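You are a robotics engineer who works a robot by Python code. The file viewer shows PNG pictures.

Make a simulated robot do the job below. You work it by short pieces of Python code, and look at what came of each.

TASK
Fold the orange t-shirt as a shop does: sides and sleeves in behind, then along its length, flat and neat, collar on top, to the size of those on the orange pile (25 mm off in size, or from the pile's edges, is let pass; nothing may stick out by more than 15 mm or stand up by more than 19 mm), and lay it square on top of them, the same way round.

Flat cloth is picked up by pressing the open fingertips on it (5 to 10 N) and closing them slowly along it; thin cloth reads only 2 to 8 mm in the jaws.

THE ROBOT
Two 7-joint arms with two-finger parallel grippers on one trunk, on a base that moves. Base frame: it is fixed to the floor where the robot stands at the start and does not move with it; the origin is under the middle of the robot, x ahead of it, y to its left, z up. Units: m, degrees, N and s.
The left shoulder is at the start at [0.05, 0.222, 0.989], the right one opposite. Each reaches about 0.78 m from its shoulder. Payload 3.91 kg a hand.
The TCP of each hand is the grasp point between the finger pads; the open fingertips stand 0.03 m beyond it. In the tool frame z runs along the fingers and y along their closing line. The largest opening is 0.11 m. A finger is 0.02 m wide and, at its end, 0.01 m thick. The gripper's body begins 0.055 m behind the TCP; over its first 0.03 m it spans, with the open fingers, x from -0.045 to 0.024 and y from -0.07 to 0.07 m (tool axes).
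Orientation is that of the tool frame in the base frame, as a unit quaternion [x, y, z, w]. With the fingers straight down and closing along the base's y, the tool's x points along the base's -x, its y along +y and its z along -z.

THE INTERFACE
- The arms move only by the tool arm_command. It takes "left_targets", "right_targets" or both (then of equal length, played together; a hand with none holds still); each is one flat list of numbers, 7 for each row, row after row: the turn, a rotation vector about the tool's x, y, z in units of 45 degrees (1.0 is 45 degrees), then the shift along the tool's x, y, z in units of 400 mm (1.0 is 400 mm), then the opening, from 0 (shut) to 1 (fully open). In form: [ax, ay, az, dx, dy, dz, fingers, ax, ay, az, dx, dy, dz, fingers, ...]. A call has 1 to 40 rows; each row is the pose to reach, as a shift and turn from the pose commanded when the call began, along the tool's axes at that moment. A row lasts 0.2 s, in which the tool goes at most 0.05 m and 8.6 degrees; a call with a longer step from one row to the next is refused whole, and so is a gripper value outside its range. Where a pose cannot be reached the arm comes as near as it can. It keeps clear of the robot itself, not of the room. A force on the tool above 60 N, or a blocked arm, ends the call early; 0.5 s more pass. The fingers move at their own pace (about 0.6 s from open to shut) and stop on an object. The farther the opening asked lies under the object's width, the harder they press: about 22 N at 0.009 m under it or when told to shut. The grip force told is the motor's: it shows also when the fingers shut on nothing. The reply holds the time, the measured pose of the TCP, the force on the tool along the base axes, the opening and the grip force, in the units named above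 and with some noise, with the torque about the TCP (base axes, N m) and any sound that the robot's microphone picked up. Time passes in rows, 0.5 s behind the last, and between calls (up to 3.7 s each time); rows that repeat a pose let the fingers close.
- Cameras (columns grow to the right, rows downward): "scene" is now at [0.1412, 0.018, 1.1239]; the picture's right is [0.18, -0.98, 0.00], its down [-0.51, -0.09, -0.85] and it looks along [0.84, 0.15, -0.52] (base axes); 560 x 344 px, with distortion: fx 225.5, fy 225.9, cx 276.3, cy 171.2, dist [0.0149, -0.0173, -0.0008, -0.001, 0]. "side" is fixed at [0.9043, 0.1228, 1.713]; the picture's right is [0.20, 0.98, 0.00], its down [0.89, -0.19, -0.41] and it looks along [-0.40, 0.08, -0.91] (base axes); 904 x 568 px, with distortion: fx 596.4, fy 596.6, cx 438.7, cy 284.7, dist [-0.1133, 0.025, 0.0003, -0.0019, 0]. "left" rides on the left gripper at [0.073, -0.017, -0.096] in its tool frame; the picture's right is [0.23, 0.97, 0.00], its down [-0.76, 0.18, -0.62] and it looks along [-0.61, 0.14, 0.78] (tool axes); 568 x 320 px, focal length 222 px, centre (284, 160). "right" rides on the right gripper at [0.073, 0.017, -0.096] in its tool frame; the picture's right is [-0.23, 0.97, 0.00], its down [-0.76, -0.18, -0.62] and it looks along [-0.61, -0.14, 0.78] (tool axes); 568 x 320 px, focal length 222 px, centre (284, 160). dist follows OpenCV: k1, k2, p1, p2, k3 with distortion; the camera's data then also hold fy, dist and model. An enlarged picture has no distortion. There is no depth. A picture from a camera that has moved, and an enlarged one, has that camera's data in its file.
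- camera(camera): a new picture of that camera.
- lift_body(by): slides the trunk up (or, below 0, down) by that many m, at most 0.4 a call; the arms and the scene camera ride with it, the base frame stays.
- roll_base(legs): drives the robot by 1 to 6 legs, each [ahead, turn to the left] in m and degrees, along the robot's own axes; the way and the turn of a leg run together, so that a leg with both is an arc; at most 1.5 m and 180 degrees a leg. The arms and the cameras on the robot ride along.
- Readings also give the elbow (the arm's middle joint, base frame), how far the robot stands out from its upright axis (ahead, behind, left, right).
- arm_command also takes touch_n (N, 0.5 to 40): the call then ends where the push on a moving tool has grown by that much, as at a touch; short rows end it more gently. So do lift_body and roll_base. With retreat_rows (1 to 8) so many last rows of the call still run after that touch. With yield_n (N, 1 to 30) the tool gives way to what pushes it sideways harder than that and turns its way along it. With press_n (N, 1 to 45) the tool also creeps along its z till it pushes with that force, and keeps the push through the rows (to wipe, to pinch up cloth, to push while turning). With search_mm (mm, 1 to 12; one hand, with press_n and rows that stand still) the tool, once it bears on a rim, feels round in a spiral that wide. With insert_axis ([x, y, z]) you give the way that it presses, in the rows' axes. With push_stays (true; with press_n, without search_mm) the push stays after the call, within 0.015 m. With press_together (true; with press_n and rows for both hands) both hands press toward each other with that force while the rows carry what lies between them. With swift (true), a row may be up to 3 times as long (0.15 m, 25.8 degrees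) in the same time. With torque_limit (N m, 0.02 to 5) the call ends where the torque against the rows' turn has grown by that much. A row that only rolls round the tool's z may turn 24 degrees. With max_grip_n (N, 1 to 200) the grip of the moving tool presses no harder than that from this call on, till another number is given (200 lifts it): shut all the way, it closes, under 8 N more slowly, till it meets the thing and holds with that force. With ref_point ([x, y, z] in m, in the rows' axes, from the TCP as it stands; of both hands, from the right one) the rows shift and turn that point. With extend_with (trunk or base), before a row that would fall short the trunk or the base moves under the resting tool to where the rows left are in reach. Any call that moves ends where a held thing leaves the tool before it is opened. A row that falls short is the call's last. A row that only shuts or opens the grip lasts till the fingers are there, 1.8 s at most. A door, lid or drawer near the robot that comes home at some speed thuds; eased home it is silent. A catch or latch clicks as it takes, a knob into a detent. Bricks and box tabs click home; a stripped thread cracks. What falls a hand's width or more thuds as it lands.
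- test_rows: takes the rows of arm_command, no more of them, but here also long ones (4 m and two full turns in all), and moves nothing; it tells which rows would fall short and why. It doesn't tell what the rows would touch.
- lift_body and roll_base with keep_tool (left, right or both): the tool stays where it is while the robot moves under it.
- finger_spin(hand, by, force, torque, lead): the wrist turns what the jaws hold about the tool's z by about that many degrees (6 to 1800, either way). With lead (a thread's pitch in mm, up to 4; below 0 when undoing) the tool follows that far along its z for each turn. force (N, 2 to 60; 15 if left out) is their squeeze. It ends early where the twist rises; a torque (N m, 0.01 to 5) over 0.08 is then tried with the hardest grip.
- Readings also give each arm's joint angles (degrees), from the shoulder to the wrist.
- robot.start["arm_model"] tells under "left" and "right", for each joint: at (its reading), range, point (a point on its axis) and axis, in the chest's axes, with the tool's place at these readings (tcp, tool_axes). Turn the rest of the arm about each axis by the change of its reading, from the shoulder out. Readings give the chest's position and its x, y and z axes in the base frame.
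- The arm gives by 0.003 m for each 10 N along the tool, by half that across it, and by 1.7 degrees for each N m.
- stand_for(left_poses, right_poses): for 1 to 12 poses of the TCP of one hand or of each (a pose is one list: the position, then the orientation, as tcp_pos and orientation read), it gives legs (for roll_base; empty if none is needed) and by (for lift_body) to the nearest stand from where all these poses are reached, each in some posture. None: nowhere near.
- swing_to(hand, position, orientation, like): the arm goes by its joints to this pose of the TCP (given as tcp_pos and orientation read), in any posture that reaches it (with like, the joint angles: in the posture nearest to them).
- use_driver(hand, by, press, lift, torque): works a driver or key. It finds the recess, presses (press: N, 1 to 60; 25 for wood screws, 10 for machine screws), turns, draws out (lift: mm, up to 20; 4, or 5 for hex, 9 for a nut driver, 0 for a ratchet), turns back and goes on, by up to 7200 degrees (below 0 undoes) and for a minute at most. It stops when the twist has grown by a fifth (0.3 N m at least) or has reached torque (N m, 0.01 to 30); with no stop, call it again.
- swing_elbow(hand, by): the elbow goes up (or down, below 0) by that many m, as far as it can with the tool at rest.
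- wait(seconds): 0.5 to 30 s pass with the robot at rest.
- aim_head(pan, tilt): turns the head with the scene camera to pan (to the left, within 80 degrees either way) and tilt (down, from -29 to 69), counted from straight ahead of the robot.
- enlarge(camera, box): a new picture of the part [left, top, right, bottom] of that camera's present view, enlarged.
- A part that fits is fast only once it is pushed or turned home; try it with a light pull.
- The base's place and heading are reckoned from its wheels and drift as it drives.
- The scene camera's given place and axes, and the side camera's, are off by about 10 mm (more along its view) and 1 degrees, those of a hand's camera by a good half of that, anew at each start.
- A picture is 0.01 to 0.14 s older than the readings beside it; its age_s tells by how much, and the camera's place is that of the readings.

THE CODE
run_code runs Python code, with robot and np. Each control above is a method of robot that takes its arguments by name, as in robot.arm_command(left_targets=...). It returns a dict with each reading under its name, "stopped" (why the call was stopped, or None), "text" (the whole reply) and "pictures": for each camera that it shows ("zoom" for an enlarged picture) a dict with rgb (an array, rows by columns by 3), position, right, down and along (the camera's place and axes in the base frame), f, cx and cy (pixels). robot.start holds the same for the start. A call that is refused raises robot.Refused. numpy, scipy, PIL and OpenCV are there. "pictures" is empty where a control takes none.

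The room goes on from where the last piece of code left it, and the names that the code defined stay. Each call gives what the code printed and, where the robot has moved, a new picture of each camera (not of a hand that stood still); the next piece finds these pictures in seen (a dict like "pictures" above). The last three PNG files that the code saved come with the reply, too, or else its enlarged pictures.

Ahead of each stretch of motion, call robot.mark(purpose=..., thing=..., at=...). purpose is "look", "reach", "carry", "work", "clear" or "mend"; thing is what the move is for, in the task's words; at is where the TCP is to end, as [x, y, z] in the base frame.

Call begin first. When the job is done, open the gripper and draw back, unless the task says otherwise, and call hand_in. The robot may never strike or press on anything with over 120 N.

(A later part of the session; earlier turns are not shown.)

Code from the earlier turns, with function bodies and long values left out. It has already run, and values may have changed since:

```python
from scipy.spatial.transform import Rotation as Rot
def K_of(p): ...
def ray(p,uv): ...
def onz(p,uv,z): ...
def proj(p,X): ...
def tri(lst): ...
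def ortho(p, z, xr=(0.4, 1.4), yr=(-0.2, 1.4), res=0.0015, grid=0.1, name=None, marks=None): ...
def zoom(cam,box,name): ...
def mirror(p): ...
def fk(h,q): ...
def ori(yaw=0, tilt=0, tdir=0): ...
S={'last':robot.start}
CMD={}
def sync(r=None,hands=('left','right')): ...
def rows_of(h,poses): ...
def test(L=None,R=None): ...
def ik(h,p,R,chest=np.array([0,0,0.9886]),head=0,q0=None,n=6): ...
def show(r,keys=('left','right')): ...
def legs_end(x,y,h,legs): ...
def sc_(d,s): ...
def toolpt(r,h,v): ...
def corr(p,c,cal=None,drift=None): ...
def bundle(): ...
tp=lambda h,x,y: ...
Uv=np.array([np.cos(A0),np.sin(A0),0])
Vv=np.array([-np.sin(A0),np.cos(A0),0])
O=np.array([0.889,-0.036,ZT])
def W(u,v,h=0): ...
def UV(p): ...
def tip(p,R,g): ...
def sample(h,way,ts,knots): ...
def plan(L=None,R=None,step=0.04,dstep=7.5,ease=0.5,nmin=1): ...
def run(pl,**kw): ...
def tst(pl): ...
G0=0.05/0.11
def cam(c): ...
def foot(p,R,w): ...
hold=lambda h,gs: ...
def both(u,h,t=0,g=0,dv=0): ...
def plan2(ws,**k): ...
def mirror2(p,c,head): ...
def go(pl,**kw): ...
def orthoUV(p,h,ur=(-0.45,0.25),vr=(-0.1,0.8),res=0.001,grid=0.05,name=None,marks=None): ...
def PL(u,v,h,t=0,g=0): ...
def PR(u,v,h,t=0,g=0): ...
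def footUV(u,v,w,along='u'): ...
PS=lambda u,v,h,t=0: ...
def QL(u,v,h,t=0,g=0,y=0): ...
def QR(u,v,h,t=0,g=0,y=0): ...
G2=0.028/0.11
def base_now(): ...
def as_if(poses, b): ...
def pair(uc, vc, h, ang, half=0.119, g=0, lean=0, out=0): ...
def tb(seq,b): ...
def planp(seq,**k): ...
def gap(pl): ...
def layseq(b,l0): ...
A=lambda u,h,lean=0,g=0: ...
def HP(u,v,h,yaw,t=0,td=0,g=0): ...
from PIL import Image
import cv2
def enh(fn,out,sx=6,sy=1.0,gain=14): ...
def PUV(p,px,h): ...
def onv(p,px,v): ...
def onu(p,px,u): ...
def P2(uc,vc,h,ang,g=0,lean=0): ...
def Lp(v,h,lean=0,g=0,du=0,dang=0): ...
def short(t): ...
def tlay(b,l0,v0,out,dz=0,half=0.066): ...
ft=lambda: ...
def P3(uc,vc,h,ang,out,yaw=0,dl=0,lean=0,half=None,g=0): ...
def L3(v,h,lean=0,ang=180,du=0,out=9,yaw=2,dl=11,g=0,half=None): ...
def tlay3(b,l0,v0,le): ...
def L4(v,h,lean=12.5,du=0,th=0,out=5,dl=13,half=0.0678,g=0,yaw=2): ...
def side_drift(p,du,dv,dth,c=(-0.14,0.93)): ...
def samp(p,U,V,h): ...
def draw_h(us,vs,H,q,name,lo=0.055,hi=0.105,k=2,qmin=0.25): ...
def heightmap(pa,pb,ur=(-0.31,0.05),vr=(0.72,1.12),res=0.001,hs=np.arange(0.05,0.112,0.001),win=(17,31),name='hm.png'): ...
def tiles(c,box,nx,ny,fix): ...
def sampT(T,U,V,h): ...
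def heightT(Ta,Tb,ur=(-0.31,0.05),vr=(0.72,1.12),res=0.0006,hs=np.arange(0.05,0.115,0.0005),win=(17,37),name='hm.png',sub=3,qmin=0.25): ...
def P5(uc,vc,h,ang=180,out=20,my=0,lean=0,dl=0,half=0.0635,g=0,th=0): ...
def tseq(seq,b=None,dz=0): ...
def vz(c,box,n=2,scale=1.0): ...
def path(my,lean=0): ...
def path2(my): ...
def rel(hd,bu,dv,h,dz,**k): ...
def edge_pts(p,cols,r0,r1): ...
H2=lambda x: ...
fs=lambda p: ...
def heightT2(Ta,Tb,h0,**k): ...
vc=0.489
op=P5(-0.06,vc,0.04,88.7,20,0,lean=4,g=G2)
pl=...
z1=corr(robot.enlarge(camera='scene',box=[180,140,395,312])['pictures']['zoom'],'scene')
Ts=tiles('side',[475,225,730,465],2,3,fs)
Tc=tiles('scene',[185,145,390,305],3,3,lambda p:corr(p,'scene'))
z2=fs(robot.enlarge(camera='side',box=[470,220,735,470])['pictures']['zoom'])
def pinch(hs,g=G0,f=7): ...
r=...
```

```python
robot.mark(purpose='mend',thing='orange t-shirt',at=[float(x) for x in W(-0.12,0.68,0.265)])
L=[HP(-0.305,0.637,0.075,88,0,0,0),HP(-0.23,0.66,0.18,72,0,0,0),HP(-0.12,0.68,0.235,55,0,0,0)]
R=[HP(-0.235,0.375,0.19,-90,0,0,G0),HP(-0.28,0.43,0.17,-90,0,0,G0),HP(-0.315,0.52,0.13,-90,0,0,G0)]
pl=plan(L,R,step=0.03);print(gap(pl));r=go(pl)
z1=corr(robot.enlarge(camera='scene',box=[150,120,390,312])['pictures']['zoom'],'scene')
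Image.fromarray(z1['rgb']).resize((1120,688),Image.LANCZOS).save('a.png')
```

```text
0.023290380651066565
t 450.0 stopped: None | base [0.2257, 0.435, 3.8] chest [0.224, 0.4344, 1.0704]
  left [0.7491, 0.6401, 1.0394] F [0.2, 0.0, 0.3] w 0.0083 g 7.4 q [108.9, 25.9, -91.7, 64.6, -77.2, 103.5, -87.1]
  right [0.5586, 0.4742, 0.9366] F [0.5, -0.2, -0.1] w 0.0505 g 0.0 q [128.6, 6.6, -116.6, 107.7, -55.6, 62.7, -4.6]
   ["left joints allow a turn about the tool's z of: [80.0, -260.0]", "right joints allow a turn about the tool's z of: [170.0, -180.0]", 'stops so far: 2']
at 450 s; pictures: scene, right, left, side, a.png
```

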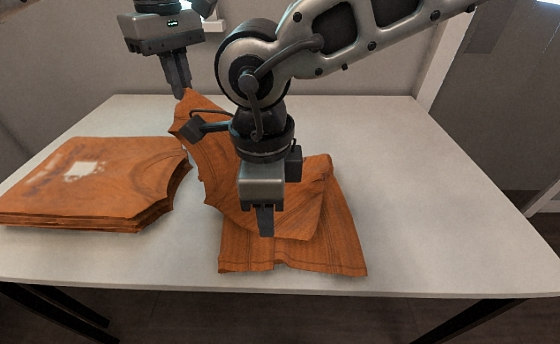

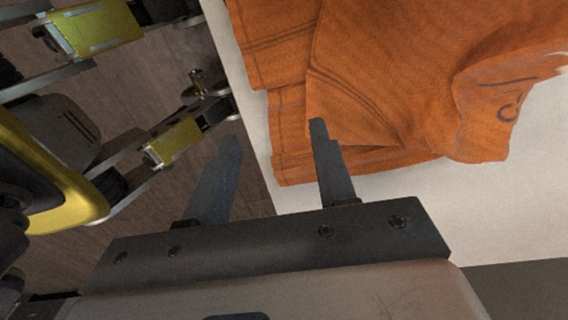

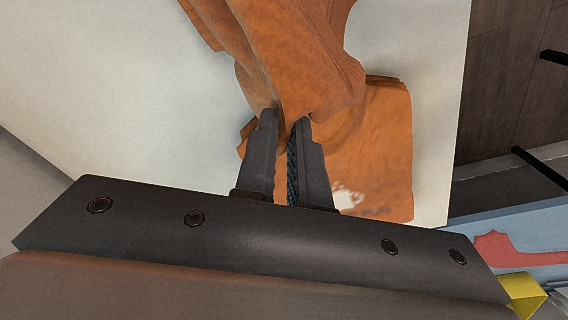

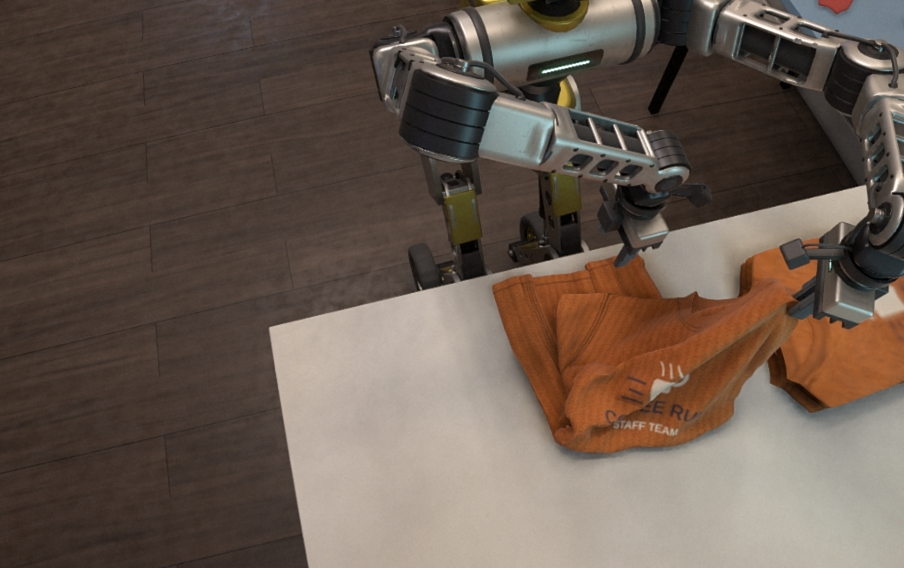

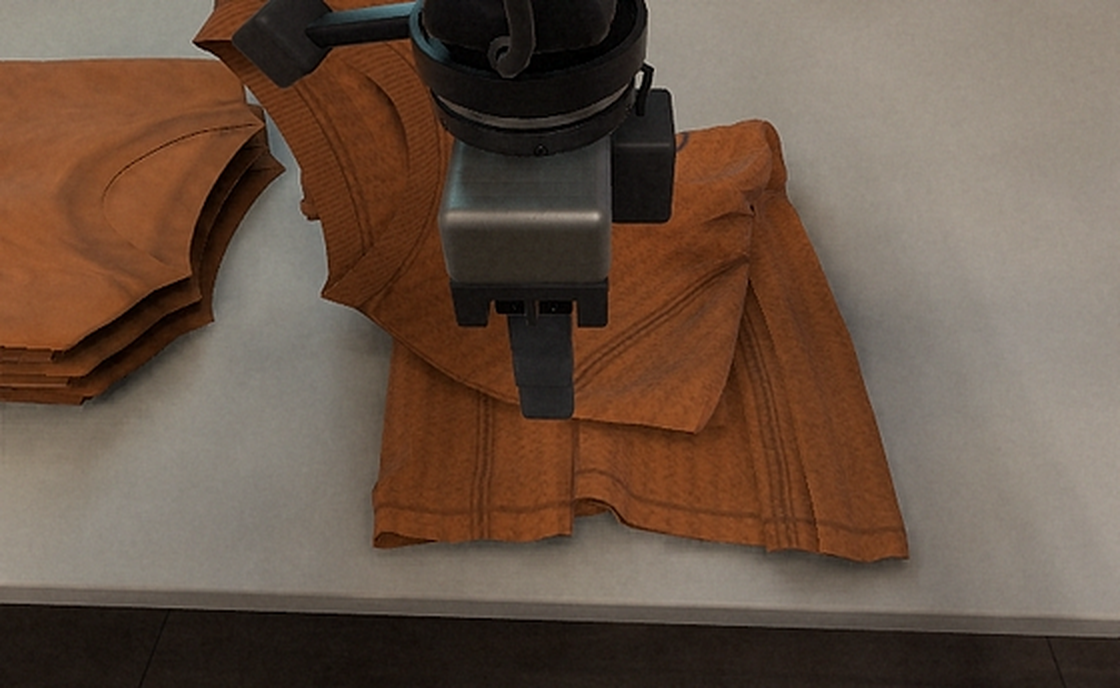

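```python
for nm,px in [('corner',(374,547)),('edge',(380,450)),('flap end',(572,532)),('right',(907,557)),('shoulder over',(450,372)),('sh2',(400,340))]:
    print(nm,PUV(z1,H2(px),0.01))
z2=fs(robot.enlarge(camera='side',box=[470,220,735,470])['pictures']['zoom'])
im=orthoUV(z2,0.01,ur=(-0.42,0.0),vr=(0.28,0.72),res=0.0005,grid=0.05,name='c.png')
print(base_now())
```

```text
corner [-0.351  0.611  0.01 ]
edge [-0.298  0.619  0.01 ]
flap end [-0.342  0.513  0.01 ]
right [-0.353  0.349  0.01 ]
shoulder over [-0.248  0.587  0.01 ]
sh2 [-0.225  0.621  0.01 ]
[-0.6508  0.4899  2.1   ]
at 451 s; pictures: c.png
```

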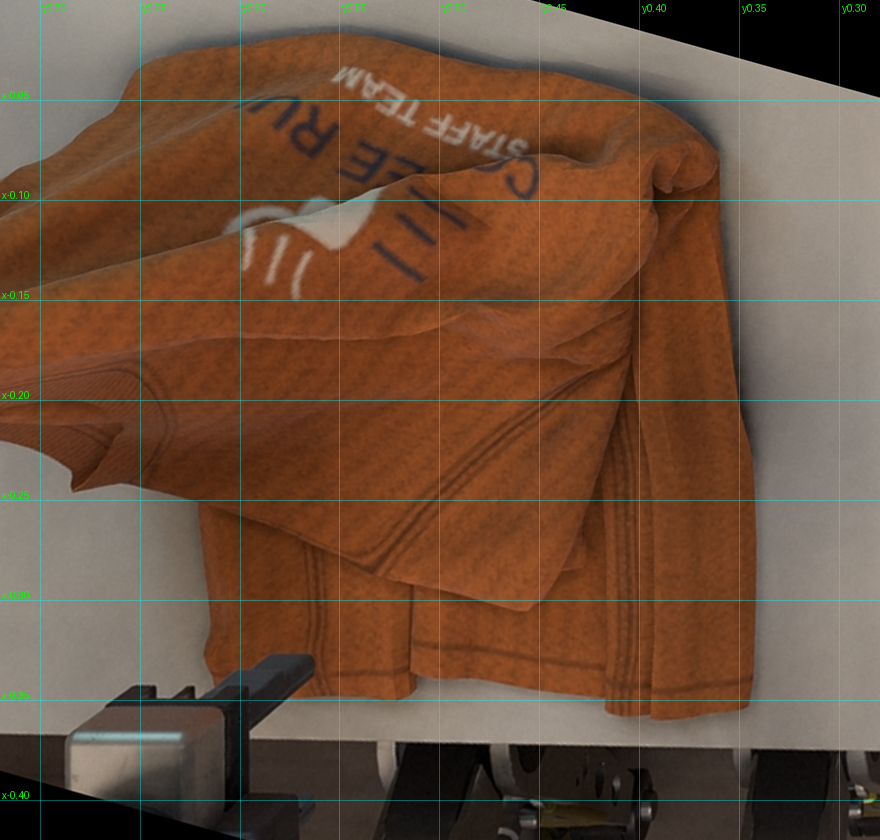

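```python
def pinch(hs,g=G0,f=7,ks=(0.7,0.4,0.15,0,0)):
    r=run({h:hold(h,[g]*5) for h in hs},press_n=f)
    print([np.round(UV(np.array(r[h+'_tcp_pos'])+Rot.from_quat(r[h+'_orientation']).apply([0,0,0.03])),4) for h in hs])
    r=run({h:hold(h,[g*k for k in ks]) for h in hs},press_n=f)
    return r
Lw=[HP(-0.13,0.68,0.24,52,0,0,0),HP(-0.2,0.67,0.31,30,5,0,0),HP(-0.28,0.65,0.37,10,10,0,0),HP(-0.31,0.64,0.38,0,10,0,0)]
Rw=[HP(-0.315,0.585,0.07,-88,0,0,0),HP(-0.33,0.45,0.24,-60,5,0,0),HP(-0.32,0.27,0.36,-22,10,0,0),HP(-0.31,0.15,0.38,0,10,0,0)]
dn=[HP(-0.313,0.598,0.06,-90,0,0,G0),HP(-0.313,0.598,0.012,-90,0,0,G0)]
print(short(test([tuple(CMD['left'])]*2+Lw,dn+Rw)))
robot.mark(purpose='mend',thing='orange t-shirt',at=[float(x) for x in W(-0.313,0.598,0.037)])
r=go(plan(R=dn,step=0.028))
if r: r=pinch(['right'])
ft()
```

```text
OK
t 452.9 stopped: None | base [0.2257, 0.435, 3.8] chest [0.2238, 0.4345, 1.0707]
  right [0.5586, 0.5526, 0.8187] F [-1.0, 1.5, -0.3] w 0.0505 g 0.1 q [111.4, -11.7, -122.1, 91.9, -65.9, 55.4, 2.1]
   ["right joints allow a turn about the tool's z of: [100.0, -170.0]", 'stops so far: 2']
t 454.1 stopped: None | base [0.2257, 0.435, 3.8] chest [0.2237, 0.4344, 1.0699]
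  right [0.5589, 0.5527, 0.8149] F [0.7, -0.8, 5.8] w 0.0502 g 0.0 q [111.1, -12.0, -122.4, 91.7, -66.2, 55.2, 2.2]
  synced right [ 0.0005  0.0002 -0.0041]
   ["right joints allow a turn about the tool's z of: [100.0, -170.0]", 'stops so far: 2']
[array([-0.3124,  0.5982,  0.0079])]
t 461.1 stopped: None | base [0.2257, 0.435, 3.8] chest [0.2237, 0.4344, 1.0699]
  right [0.5589, 0.5527, 0.8149] F [0.6, -0.2, 6.8] w 0.0086 g 3.8 q [111.0, -11.9, -122.4, 91.8, -66.3, 55.1, 2.3]
  synced right [0. 0. 0.]
   ["right joints allow a turn about the tool's z of: [100.0, -170.0]", 'stops so far: 2']
[array([-0.12 ,  0.68 ,  0.235]), array([-0.3124,  0.5982,  0.0079])]
at 461 s; pictures: scene, right, side
```

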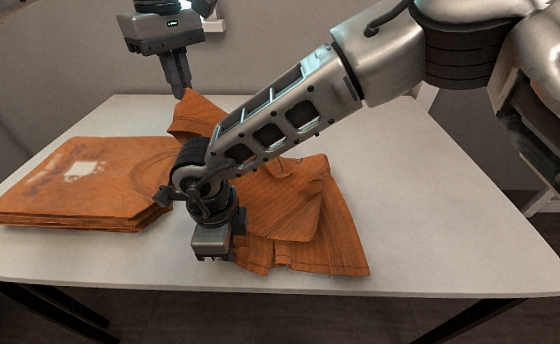

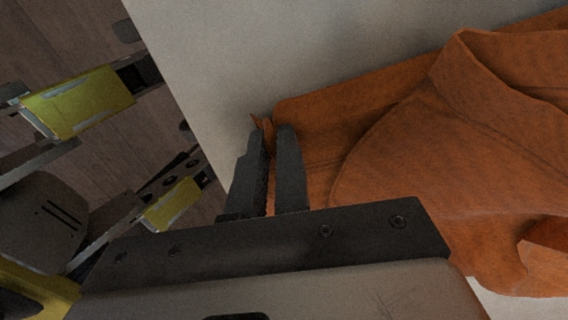

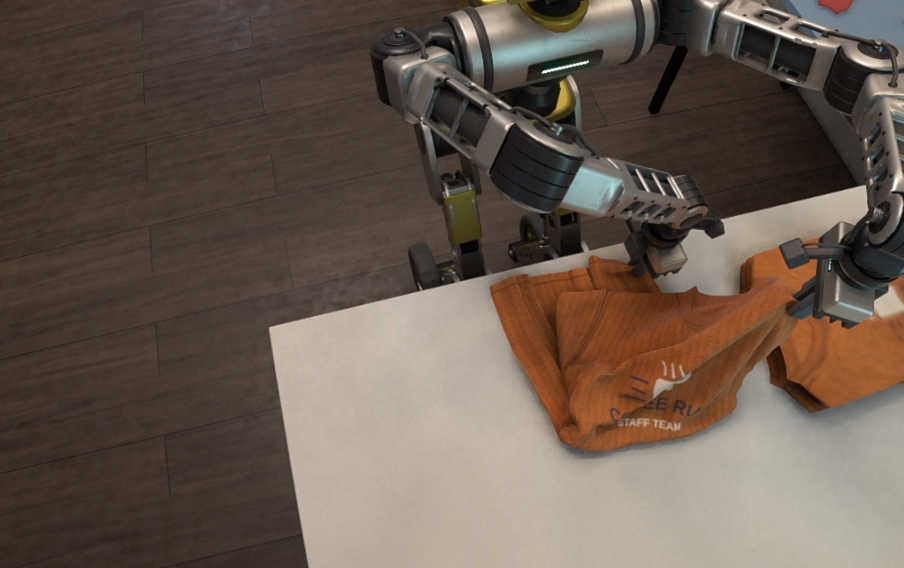

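```python
robot.mark(purpose='mend',thing='orange t-shirt',at=[float(x) for x in W(-0.46,0.145,0.42)])
Lw=[HP(-0.10,0.70,0.36,35,15,0,0),HP(-0.13,0.70,0.46,20,25,0,0),HP(-0.22,0.68,0.47,5,25,0,0),HP(-0.29,0.65,0.43,0,18,0,0),HP(-0.31,0.64,0.40,0,12,0,0)]
Rw=[HP(-0.325,0.59,0.035,-90,0,0,0),HP(-0.345,0.54,0.07,-80,0,0,0),HP(-0.34,0.36,0.13,-45,3,0,0),HP(-0.32,0.19,0.28,-15,8,0,0),HP(-0.31,0.145,0.40,0,12,0,0)]
pl=plan(Lw,Rw,step=0.038);print(gap(pl),len(pl['left']),max(np.linalg.norm((a[0]+a[1].apply([0,0,.03]))-(b[0]+b[1].apply([0,0,.03]))) for a,b in zip(pl['left'],pl['right'])))
r=go(pl)
if r and not r['stopped']:
    r=robot.roll_base(legs=[[-0.15,-2]]);show(r);sync(r);print(base_now());ft()
```

```text
0.15192533958099275 24 0.495
t 466.4 stopped: None | base [0.2257, 0.435, 3.8] chest [0.224, 0.4344, 1.0702]
  left [0.5548, 0.5939, 1.204] F [0.3, -3.0, 1.4] w 0.0083 g 7.1 q [144.5, 36.2, -93.6, 97.8, -52.1, 105.7, -115.7]
  right [0.5721, 0.0979, 1.2016] F [-0.9, 0.7, -0.7] w 0.005 g 20.9 q [167.7, 63.3, -122.1, 96.8, -59.4, 115.2, -145.9]
  synced right [ 0.0035 -0.0017 -0.0047]
   ["left joints allow a turn about the tool's z of: [60.0, -300.0]", "right joints allow a turn about the tool's z of: [310.0, -20.0]", 'stops so far: 2']
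t 468.0 stopped: None | base [0.0765, 0.4289, 1.9] chest [0.074, 0.4279, 1.0703]
  left [0.4096, 0.576, 1.2038] F [0.8, -2.7, 0.3] w 0.0083 g 7.4 q [144.5, 36.2, -93.5, 97.9, -52.1, 105.7, -115.6]
  right [0.4108, 0.0803, 1.2021] F [-0.2, 0.4, -1.7] w 0.005 g 21.0 q [167.6, 63.2, -122.0, 96.7, -59.4, 115.2, -145.8]
[-0.8009  0.4879  0.2   ]
[array([-0.4548,  0.6258,  0.3975]), array([-0.4685,  0.1303,  0.3957])]
at 468 s; pictures: scene, right, left, side
```

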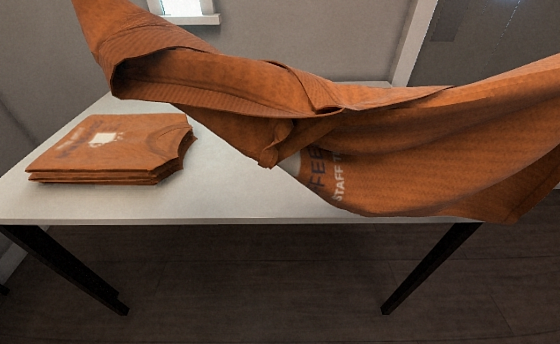

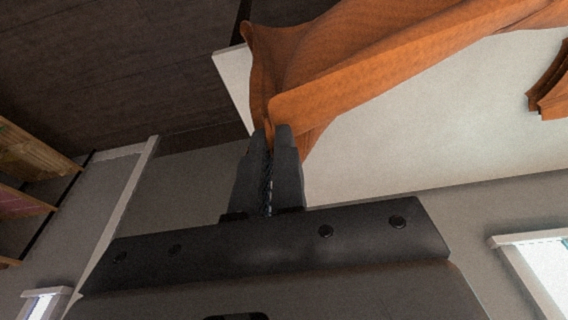

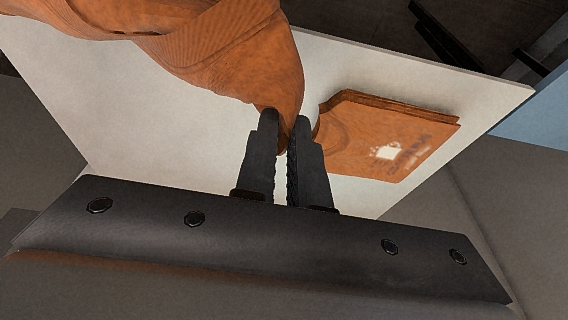

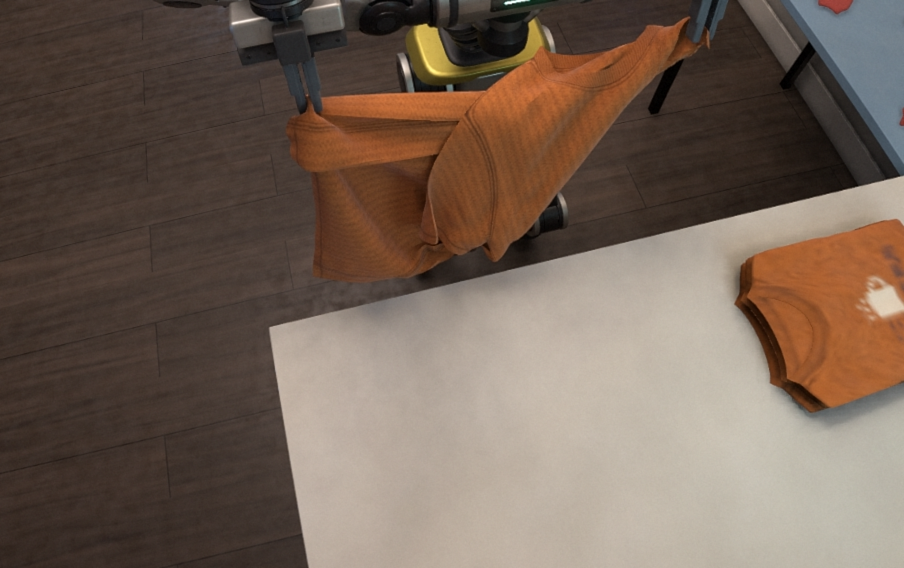

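```python
z2=fs(zoom('side',[270,0,740,290],'b.png'))
z1=corr(robot.enlarge(camera='scene',box=[60,0,460,240])['pictures']['zoom'],'scene')
Image.fromarray(z1['rgb']).resize((1120,688),Image.LANCZOS).save('a.png')
z3=fs(zoom('side',[400,20,620,280],'c.png'))
```

```text
at 472 s; pictures: b.png, a.png, c.png
```

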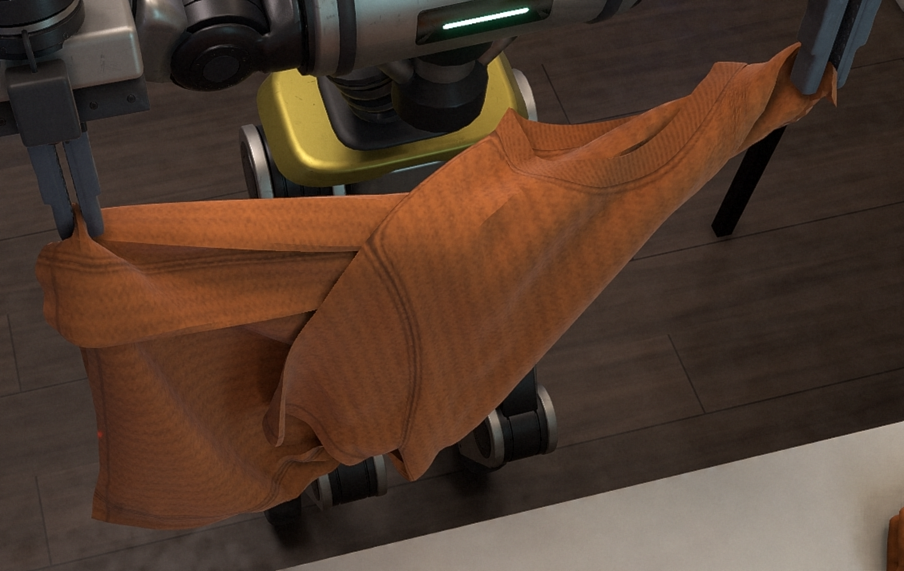

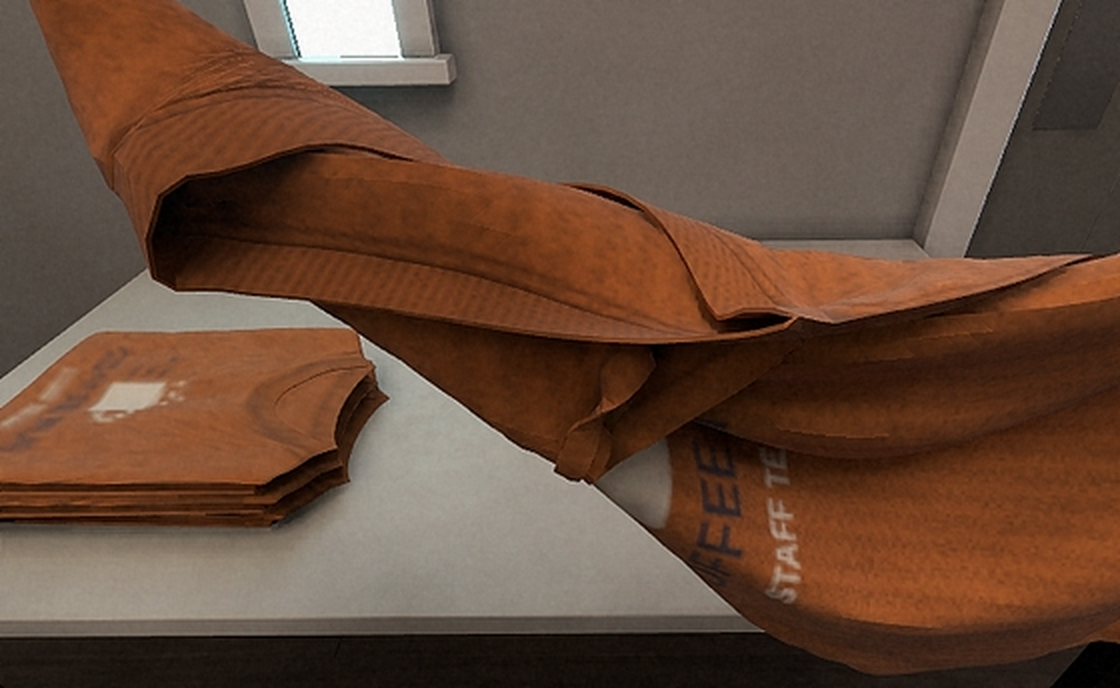

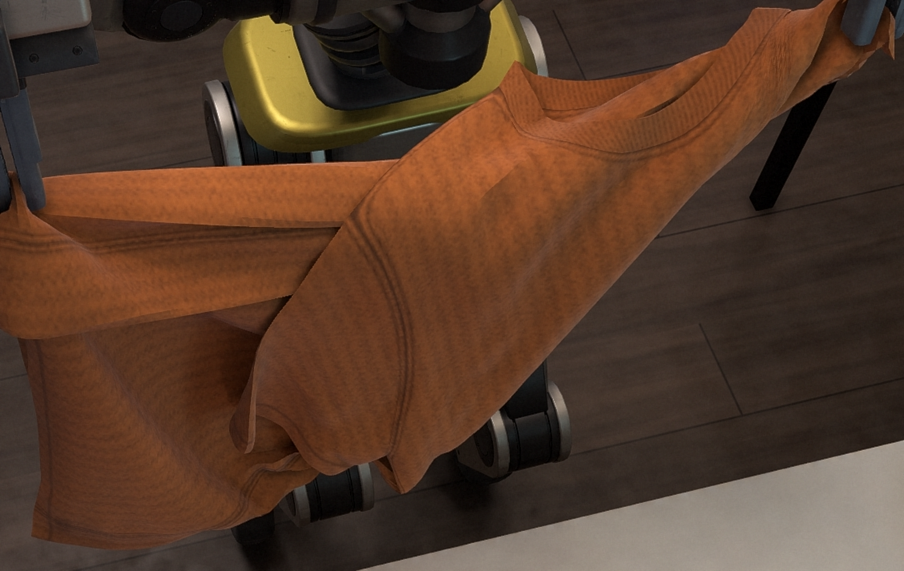

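```python
robot.mark(purpose='mend',thing='orange t-shirt',at=[float(x) for x in W(-0.46,0.63,0.43)])
Lw=[HP(-0.455,0.625,0.42,60,12,0,0),HP(-0.455,0.625,0.43,120,12,0,0),HP(-0.46,0.63,0.42,175,12,0,0)]
Rw=[HP(-0.48,0.17,0.34,0,10,0,0),HP(-0.49,0.20,0.28,0,8,0,0),HP(-0.48,0.19,0.30,0,8,0,0)]
pl=plan(Lw,Rw,step=0.038,dstep=8);print(gap(pl),len(pl['left']));r=go(pl)
```

```text
0.28607948493342983 28
t 478.0 stopped: None | base [0.0755, 0.4284, 1.7] chest [0.0737, 0.4279, 1.0704]
  left [0.4044, 0.5797, 1.2264] F [0.7, -2.7, 0.6] w 0.0076 g 5.8 q [159.5, 32.9, -111.1, 93.9, -42.4, 100.5, 51.1]
  right [0.3987, 0.1396, 1.1065] F [0.8, 0.0, -0.2] w 0.005 g 21.1 q [151.9, 69.4, -111.8, 117.9, -60.1, 107.2, -130.5]
   ["left joints allow a turn about the tool's z of: [230.0, -130.0]", "right joints allow a turn about the tool's z of: [300.0, -40.0]", 'stops so far: 2']
at 478 s; pictures: scene, right, left, side
```

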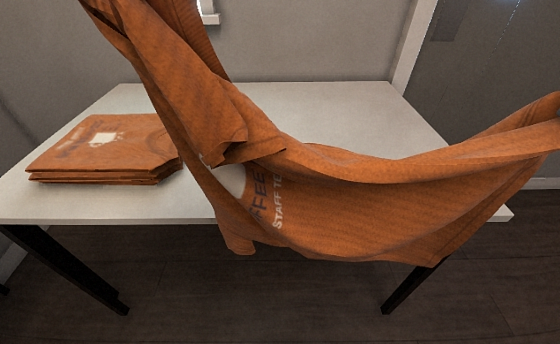

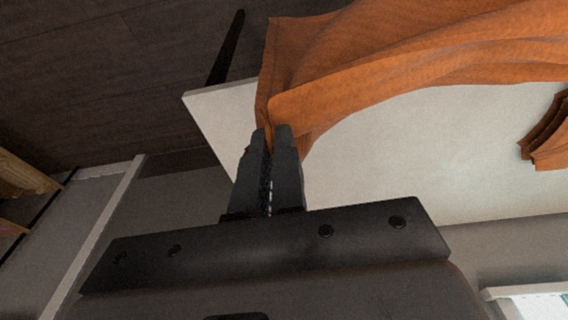

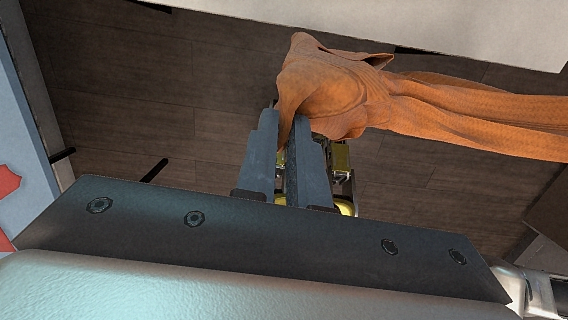

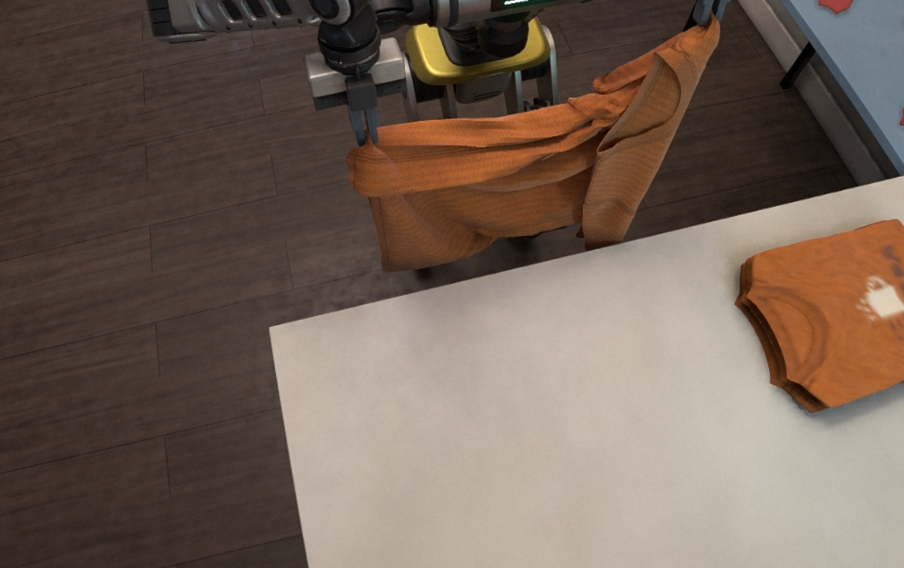

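```python
robot.mark(purpose='mend',thing='orange t-shirt',at=[float(x) for x in W(-0.47,0.10,0.34)])
Lw=[HP(-0.462,0.64,0.32,175,12,0,0)];Rw=[HP(-0.472,0.105,0.32,0,8,0,0)]
pl=plan(Lw,Rw,step=0.02,dstep=8);r=go(pl)
z2=fs(zoom('side',[270,0,740,290],'b.png'))
```

```text
t 480.4 stopped: None | base [0.0755, 0.4284, 1.7] chest [0.0736, 0.4279, 1.0709]
  left [0.403, 0.5905, 1.126] F [-0.8, -2.7, -0.8] w 0.0079 g 6.7 q [152.4, 42.1, -111.4, 114.4, -51.1, 89.1, 59.6]
  right [0.4103, 0.0552, 1.1264] F [0.1, 2.1, -0.8] w 0.005 g 20.9 q [160.4, 75.2, -120.1, 106.4, -66.6, 115.0, -147.7]
   ["left joints allow a turn about the tool's z of: [240.0, -120.0]", "right joints allow a turn about the tool's z of: [320.0, -20.0]", 'stops so far: 2']
at 480 s; pictures: scene, right, left, side, b.png
```

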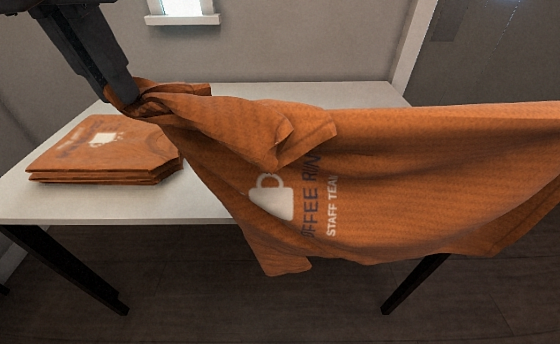

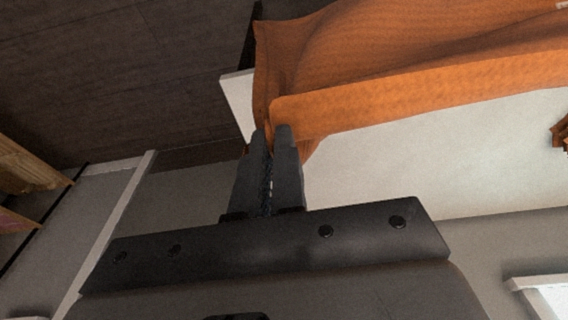

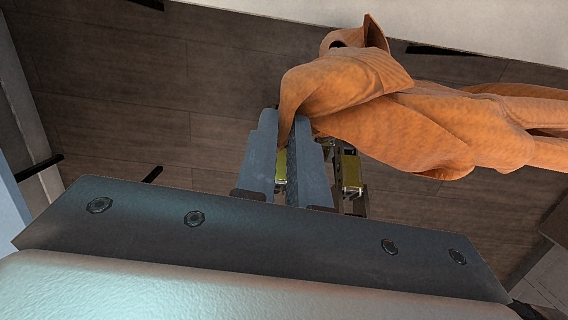

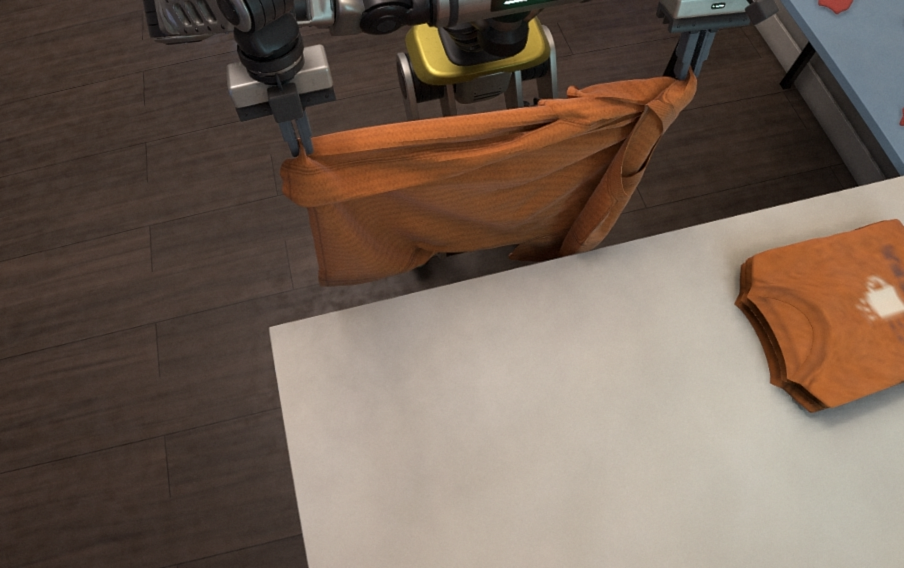

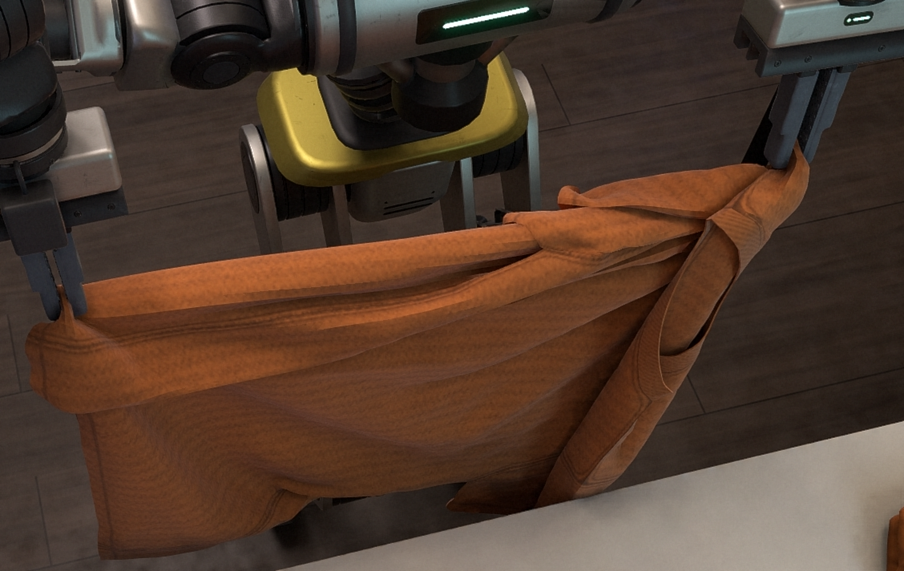

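```python
robot.mark(purpose='mend',thing='orange t-shirt',at=[float(x) for x in W(-0.46,0.645,0.31)])
Lw=[HP(-0.462,0.643,0.30,230,12,0,0),HP(-0.462,0.648,0.285,285,12,0,0)];Rw=[HP(-0.472,0.105,0.30,0,8,0,0),HP(-0.472,0.105,0.285,0,8,0,0)]
pl=plan(Lw,Rw,step=0.02,dstep=8);r=go(pl)
z2=fs(zoom('side',[270,0,740,290],'b.png'))
```

```text
t 484.3 stopped: None | base [0.0755, 0.4284, 1.7] chest [0.0737, 0.4278, 1.0699]
  left [0.4025, 0.5982, 1.0911] F [0.3, -2.0, 0.0] w 0.0073 g 4.8 q [154.1, 43.5, -117.7, 120.2, -53.3, 83.1, 170.3]
  right [0.4108, 0.0556, 1.0915] F [-0.8, 1.7, -1.0] w 0.005 g 20.8 q [154.0, 79.9, -116.3, 111.6, -70.2, 113.2, -146.4]
   ["left joints allow a turn about the tool's z of: [350.0, -10.0]", "right joints allow a turn about the tool's z of: [320.0, -20.0]", 'stops so far: 2']
at 484 s; pictures: scene, right, left, side, b.png
```

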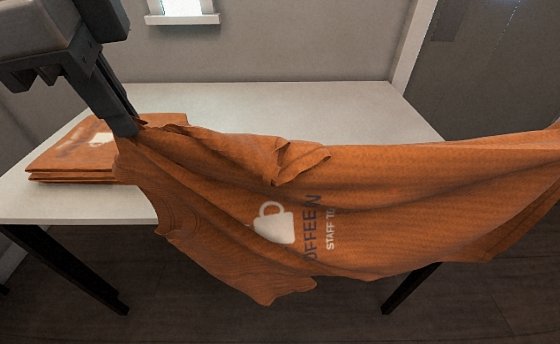

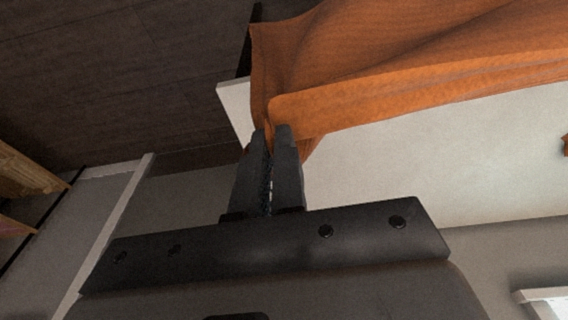

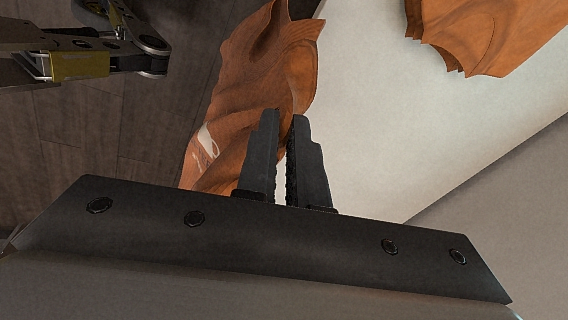

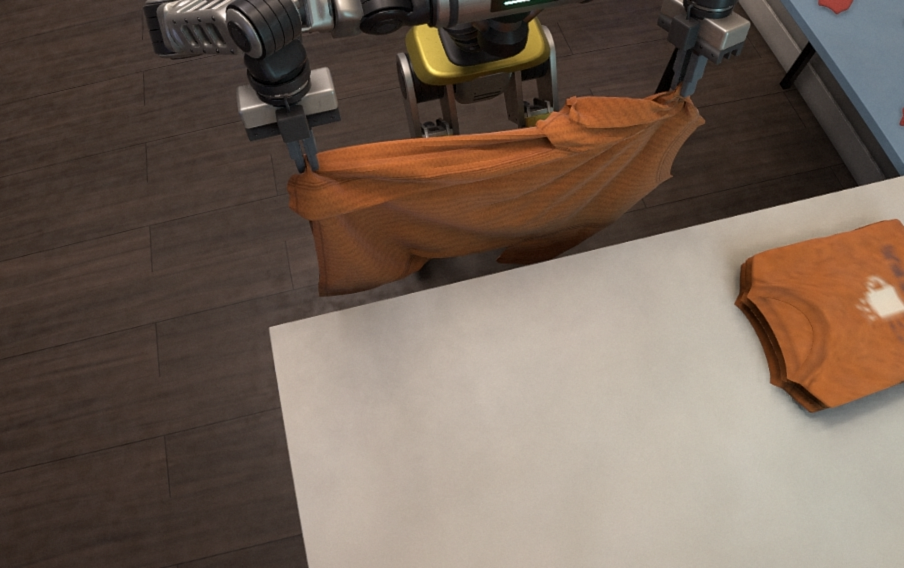

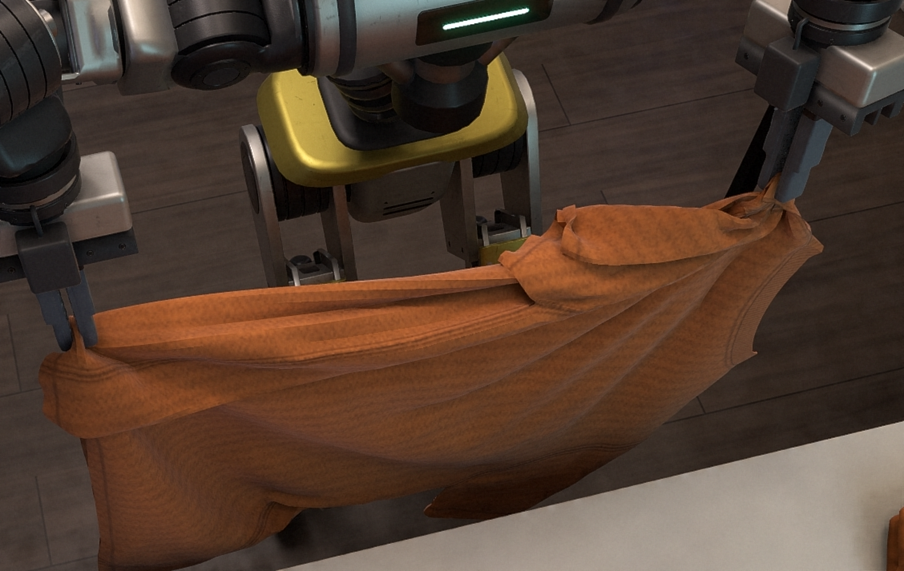

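```python
pc=cam('scene')
for px in[(400,145),(470,141),(540,132),(330,146)]: print(onu(pc,px,-0.467))
for nm,px in [('Rtip',(156,233)),('cuff top',(266,305)),('cuff low',(316,285)),('hem corner',(552,212)),('bottom',(370,281))]: print(nm,onu(pc,px,-0.467))
for px in[(95,318),(300,288),(500,265)]: print('side',onu(z2,px,-0.467))
print(S['last']['text'][:900])
```

```text
[-0.467  0.352  0.26 ]
[-0.467  0.274  0.263]
[-0.467  0.198  0.274]
[-0.467  0.431  0.261]
Rtip [-0.467  0.688  0.095]
cuff top [-0.467  0.527 -0.266]
cuff low [-0.467  0.405 -0.137]
hem corner [-0.467  0.054  0.122]
bottom [-0.467  0.283 -0.123]
side [-0.467  0.124  0.312]
side [-0.467  0.271  0.293]
side [-0.467  0.428  0.265]
clock: 484.3
left_tcp_pos: [0.4025, 0.5982, 1.0911]
left_orientation: [0.593, 0.799, 0.064, 0.082]
left_contact_force: [0.3, -2.0, 0.0]
left_moment: [0.29, 0.17, 0.07]
left_gripper_width: 0.0073
left_grip_force: 4.8
left_joint angles: [154.1, 43.5, -117.7, 120.2, -53.3, 83.1, 170.3]
left_elbow: [0.218, 0.847, 1.271]
right_tcp_pos: [0.4108, 0.0556, 1.0915]
right_orientation: [-0.016, 0.997, 0.001, 0.071]
right_contact_force: [-0.8, 1.7, -1.0]
right_moment: [-0.09, -0.13, -0.09]
right_gripper_width: 0.005
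right_grip_force: 20.8
right_joint angles: [154.0, 79.9, -116.3, 111.6, -70.2, 113.2, -146.4]
right_elbow: [0.179, -0.081, 1.129]
left joints allow a turn about the tool's z of: [350.0, -10.0]
right joints allow a turn about the tool's z of: [320.0, -20.0]
trunk travel left (down, up): [-0.312, 0.17]
robot x, y, heading: [0.0755, 0.4284, 1.7]
stands out: [0.38, 0.29, 0.48, 0.58]
chest pos
at 485 s; pictures: none, as the robot has not moved
```

```python
robot.mark(purpose='mend',thing='orange t-shirt',at=[float(x) for x in W(-0.04,0.64,0.06)])
def two(u,h,t,yl=275,vl=0.645,vr=0.098): return [HP(u+0.005,vl,h,yl,t,0,0),HP(u-0.005,vr,h,0,t,0,0)]
ws=[two(-0.45,0.16,8),two(-0.40,0.085,6,270),two(-0.31,0.065,8,262),two(-0.22,0.055,12,255)]
pl=planp(ws,step=0.035);print(test(pl['left'],pl['right'])[:300])
r=go(pl)
if r and not r['stopped']:
    r=robot.roll_base(legs=[[0.175,0]]);show(r);sync(r);print(base_now());ft()
z2=fs(zoom('side',[270,200,780,520],'b.png'))
```

```text
every row is in reach
t 488.1 stopped: None | base [0.0755, 0.4284, 1.7] chest [0.0736, 0.4278, 1.0703]
  left [0.6494, 0.602, 0.8614] F [0.8, -2.3, -1.1] w 0.0073 g 5.2 q [105.3, 23.1, -121.9, 72.1, -76.2, 62.1, 119.3]
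  right [0.6555, 0.0555, 0.8613] F [-0.9, 0.4, -0.9] w 0.005 g 20.9 q [103.6, 49.8, -119.1, 67.5, -77.6, 64.8, -165.0]
   ["left joints allow a turn about the tool's z of: [290.0, -60.0]", "right joints allow a turn about the tool's z of: [340.0, 0.0]", 'stops so far: 2']
t 489.8 stopped: None | base [0.2548, 0.4328, 1.7] chest [0.2504, 0.4335, 1.0703]
  left [0.8256, 0.6072, 0.8608] F [1.5, -1.5, 1.6] w 0.0073 g 4.6 q [105.3, 23.2, -121.9, 72.4, -76.3, 61.9, 119.5]
  right [0.832, 0.0607, 0.8613] F [0.9, 0.5, -0.6] w 0.005 g 21.1 q [103.7, 49.9, -119.1, 67.6, -77.7, 64.8, -164.9]
[-0.6244  0.4882  0.    ]
[array([-0.0381,  0.6446,  0.0544]), array([-0.0478,  0.0983,  0.055 ])]
at 490 s; pictures: scene, right, left, side, b.png
```

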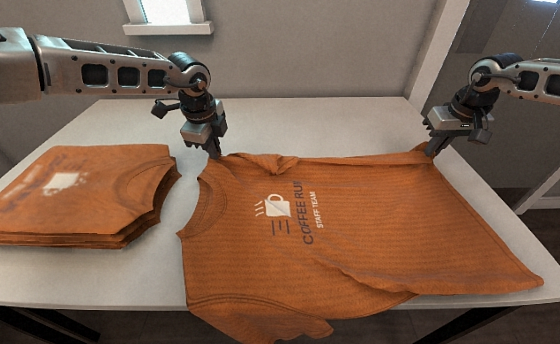

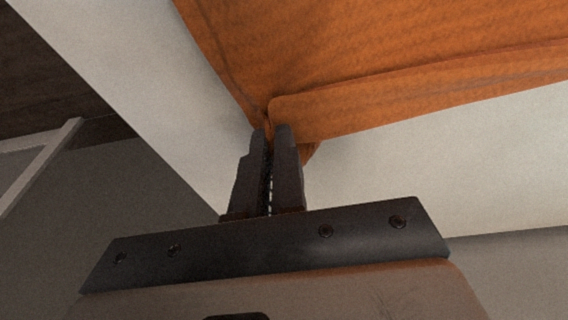

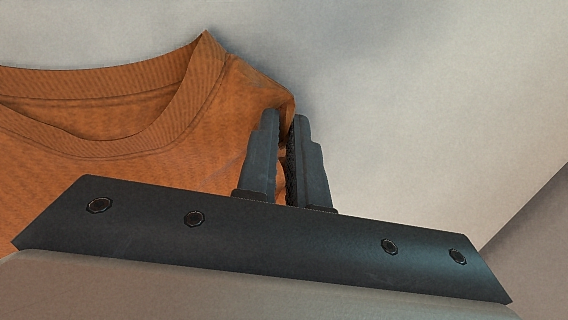

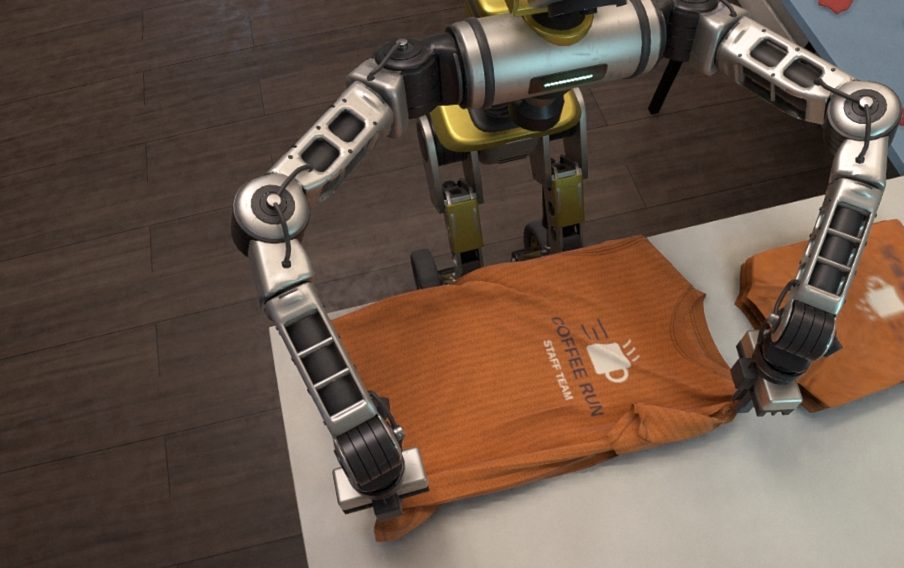

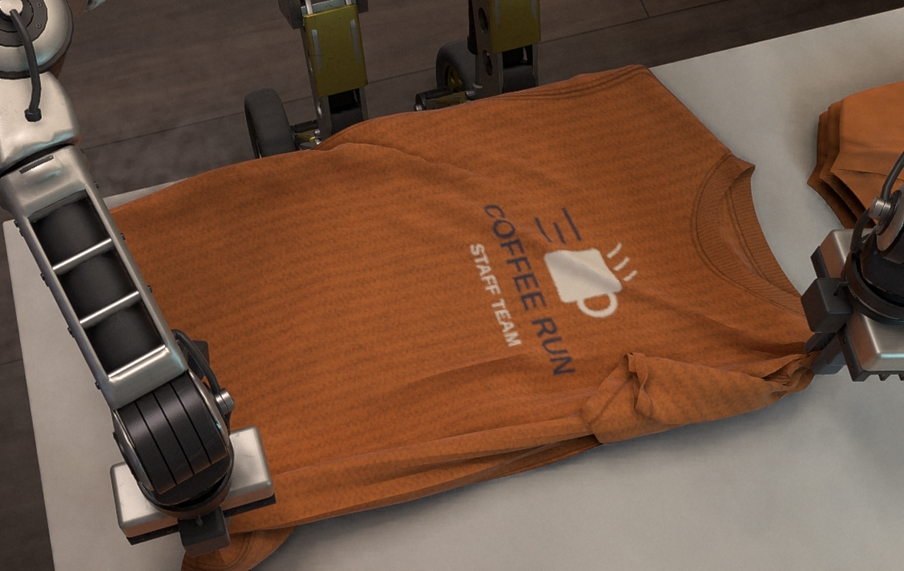

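```python
def orthoT(T,h,ur,vr,res=0.0007,name='o.png',grid=0.05,marks=None):
    us=np.arange(ur[1],ur[0],-res);vs=np.arange(vr[1],vr[0],-res);U,V=np.meshgrid(us,vs,indexing='ij')
    X=(O+U[...,None]*np.array(Uv)+V[...,None]*np.array(Vv)+np.array([0,0,h])).reshape(-1,3)
    acc=np.zeros(U.shape+(3,),np.uint8);best=np.full(U.shape,-1.0)
    for p in T:
        D=X-np.array(p['position']);z=D@np.array(p['along']);K=K_of(p)
        x=(K[0,0]*(D@np.array(p['right']))/z+K[0,2]-0.5).reshape(U.shape).astype(np.float32);y=(K[1,1]*(D@np.array(p['down']))/z+K[1,2]-0.5).reshape(U.shape).astype(np.float32)
        g=p['rgb'];m=np.minimum(np.minimum(x,g.shape[1]-1-x),np.minimum(y,g.shape[0]-1-y));m[z.reshape(U.shape)<=0]=-5
        s=cv2.remap(cv2.GaussianBlur(g,(0,0),0.6),x,y,cv2.INTER_LINEAR);w=m>best;acc[w]=s[w];best[w]=m[w]
    im=np.clip(acc*1.25,0,255).astype(np.uint8);ov=im.copy()
    for u in np.arange(np.ceil(ur[0]/grid)*grid,ur[1],grid):
        i=int(round((ur[1]-u)/res));cv2.line(ov,(0,i),(im.shape[1],i),(0,255,255),1);cv2.putText(im,f'{u:.2f}',(2,i-2),0,0.4,(0,255,0),1,cv2.LINE_AA);cv2.putText(ov,f'{u:.2f}',(2,i-2),0,0.4,(0,255,0),1,cv2.LINE_AA)
    for v in np.arange(np.ceil(vr[0]/grid)*grid,vr[1],grid):
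        j=int(round((vr[1]-v)/res));cv2.line(ov,(j,0),(j,im.shape[0]),(0,255,255),1);cv2.putText(im,f'{v:.2f}',(j+2,11),0,0.4,(0,255,0),1,cv2.LINE_AA);cv2.putText(ov,f'{v:.2f}',(j+2,11),0,0.4,(0,255,0),1,cv2.LINE_AA)
    im=cv2.addWeighted(im,0.75,ov,0.25,0)
    for m in marks or []: cv2.drawMarker(im,(int((vr[1]-m[1])/res),int((ur[1]-m[0])/res)),(0,0,255),cv2.MARKER_CROSS,12,2)
    Image.fromarray(im).save(name)
fc=lambda p:corr(p,'scene')
Tc=tiles('scene',[160,135,560,344],3,3,fc);Ts=tiles('side',[290,225,770,550],3,3,fs)
orthoT(Tc,0.007,(-0.45,0.05),(-0.05,0.78),name='a.png');orthoT(Ts,0.007,(-0.45,0.05),(-0.05,0.78),name='b.png')
z=zoom('scene',[380,230,560,330],'c.png');Image.fromarray(z['rgb']).resize((1120,688),Image.LANCZOS).save('c.png')
```

```text
at 491 s; pictures: a.png, b.png, c.png
```

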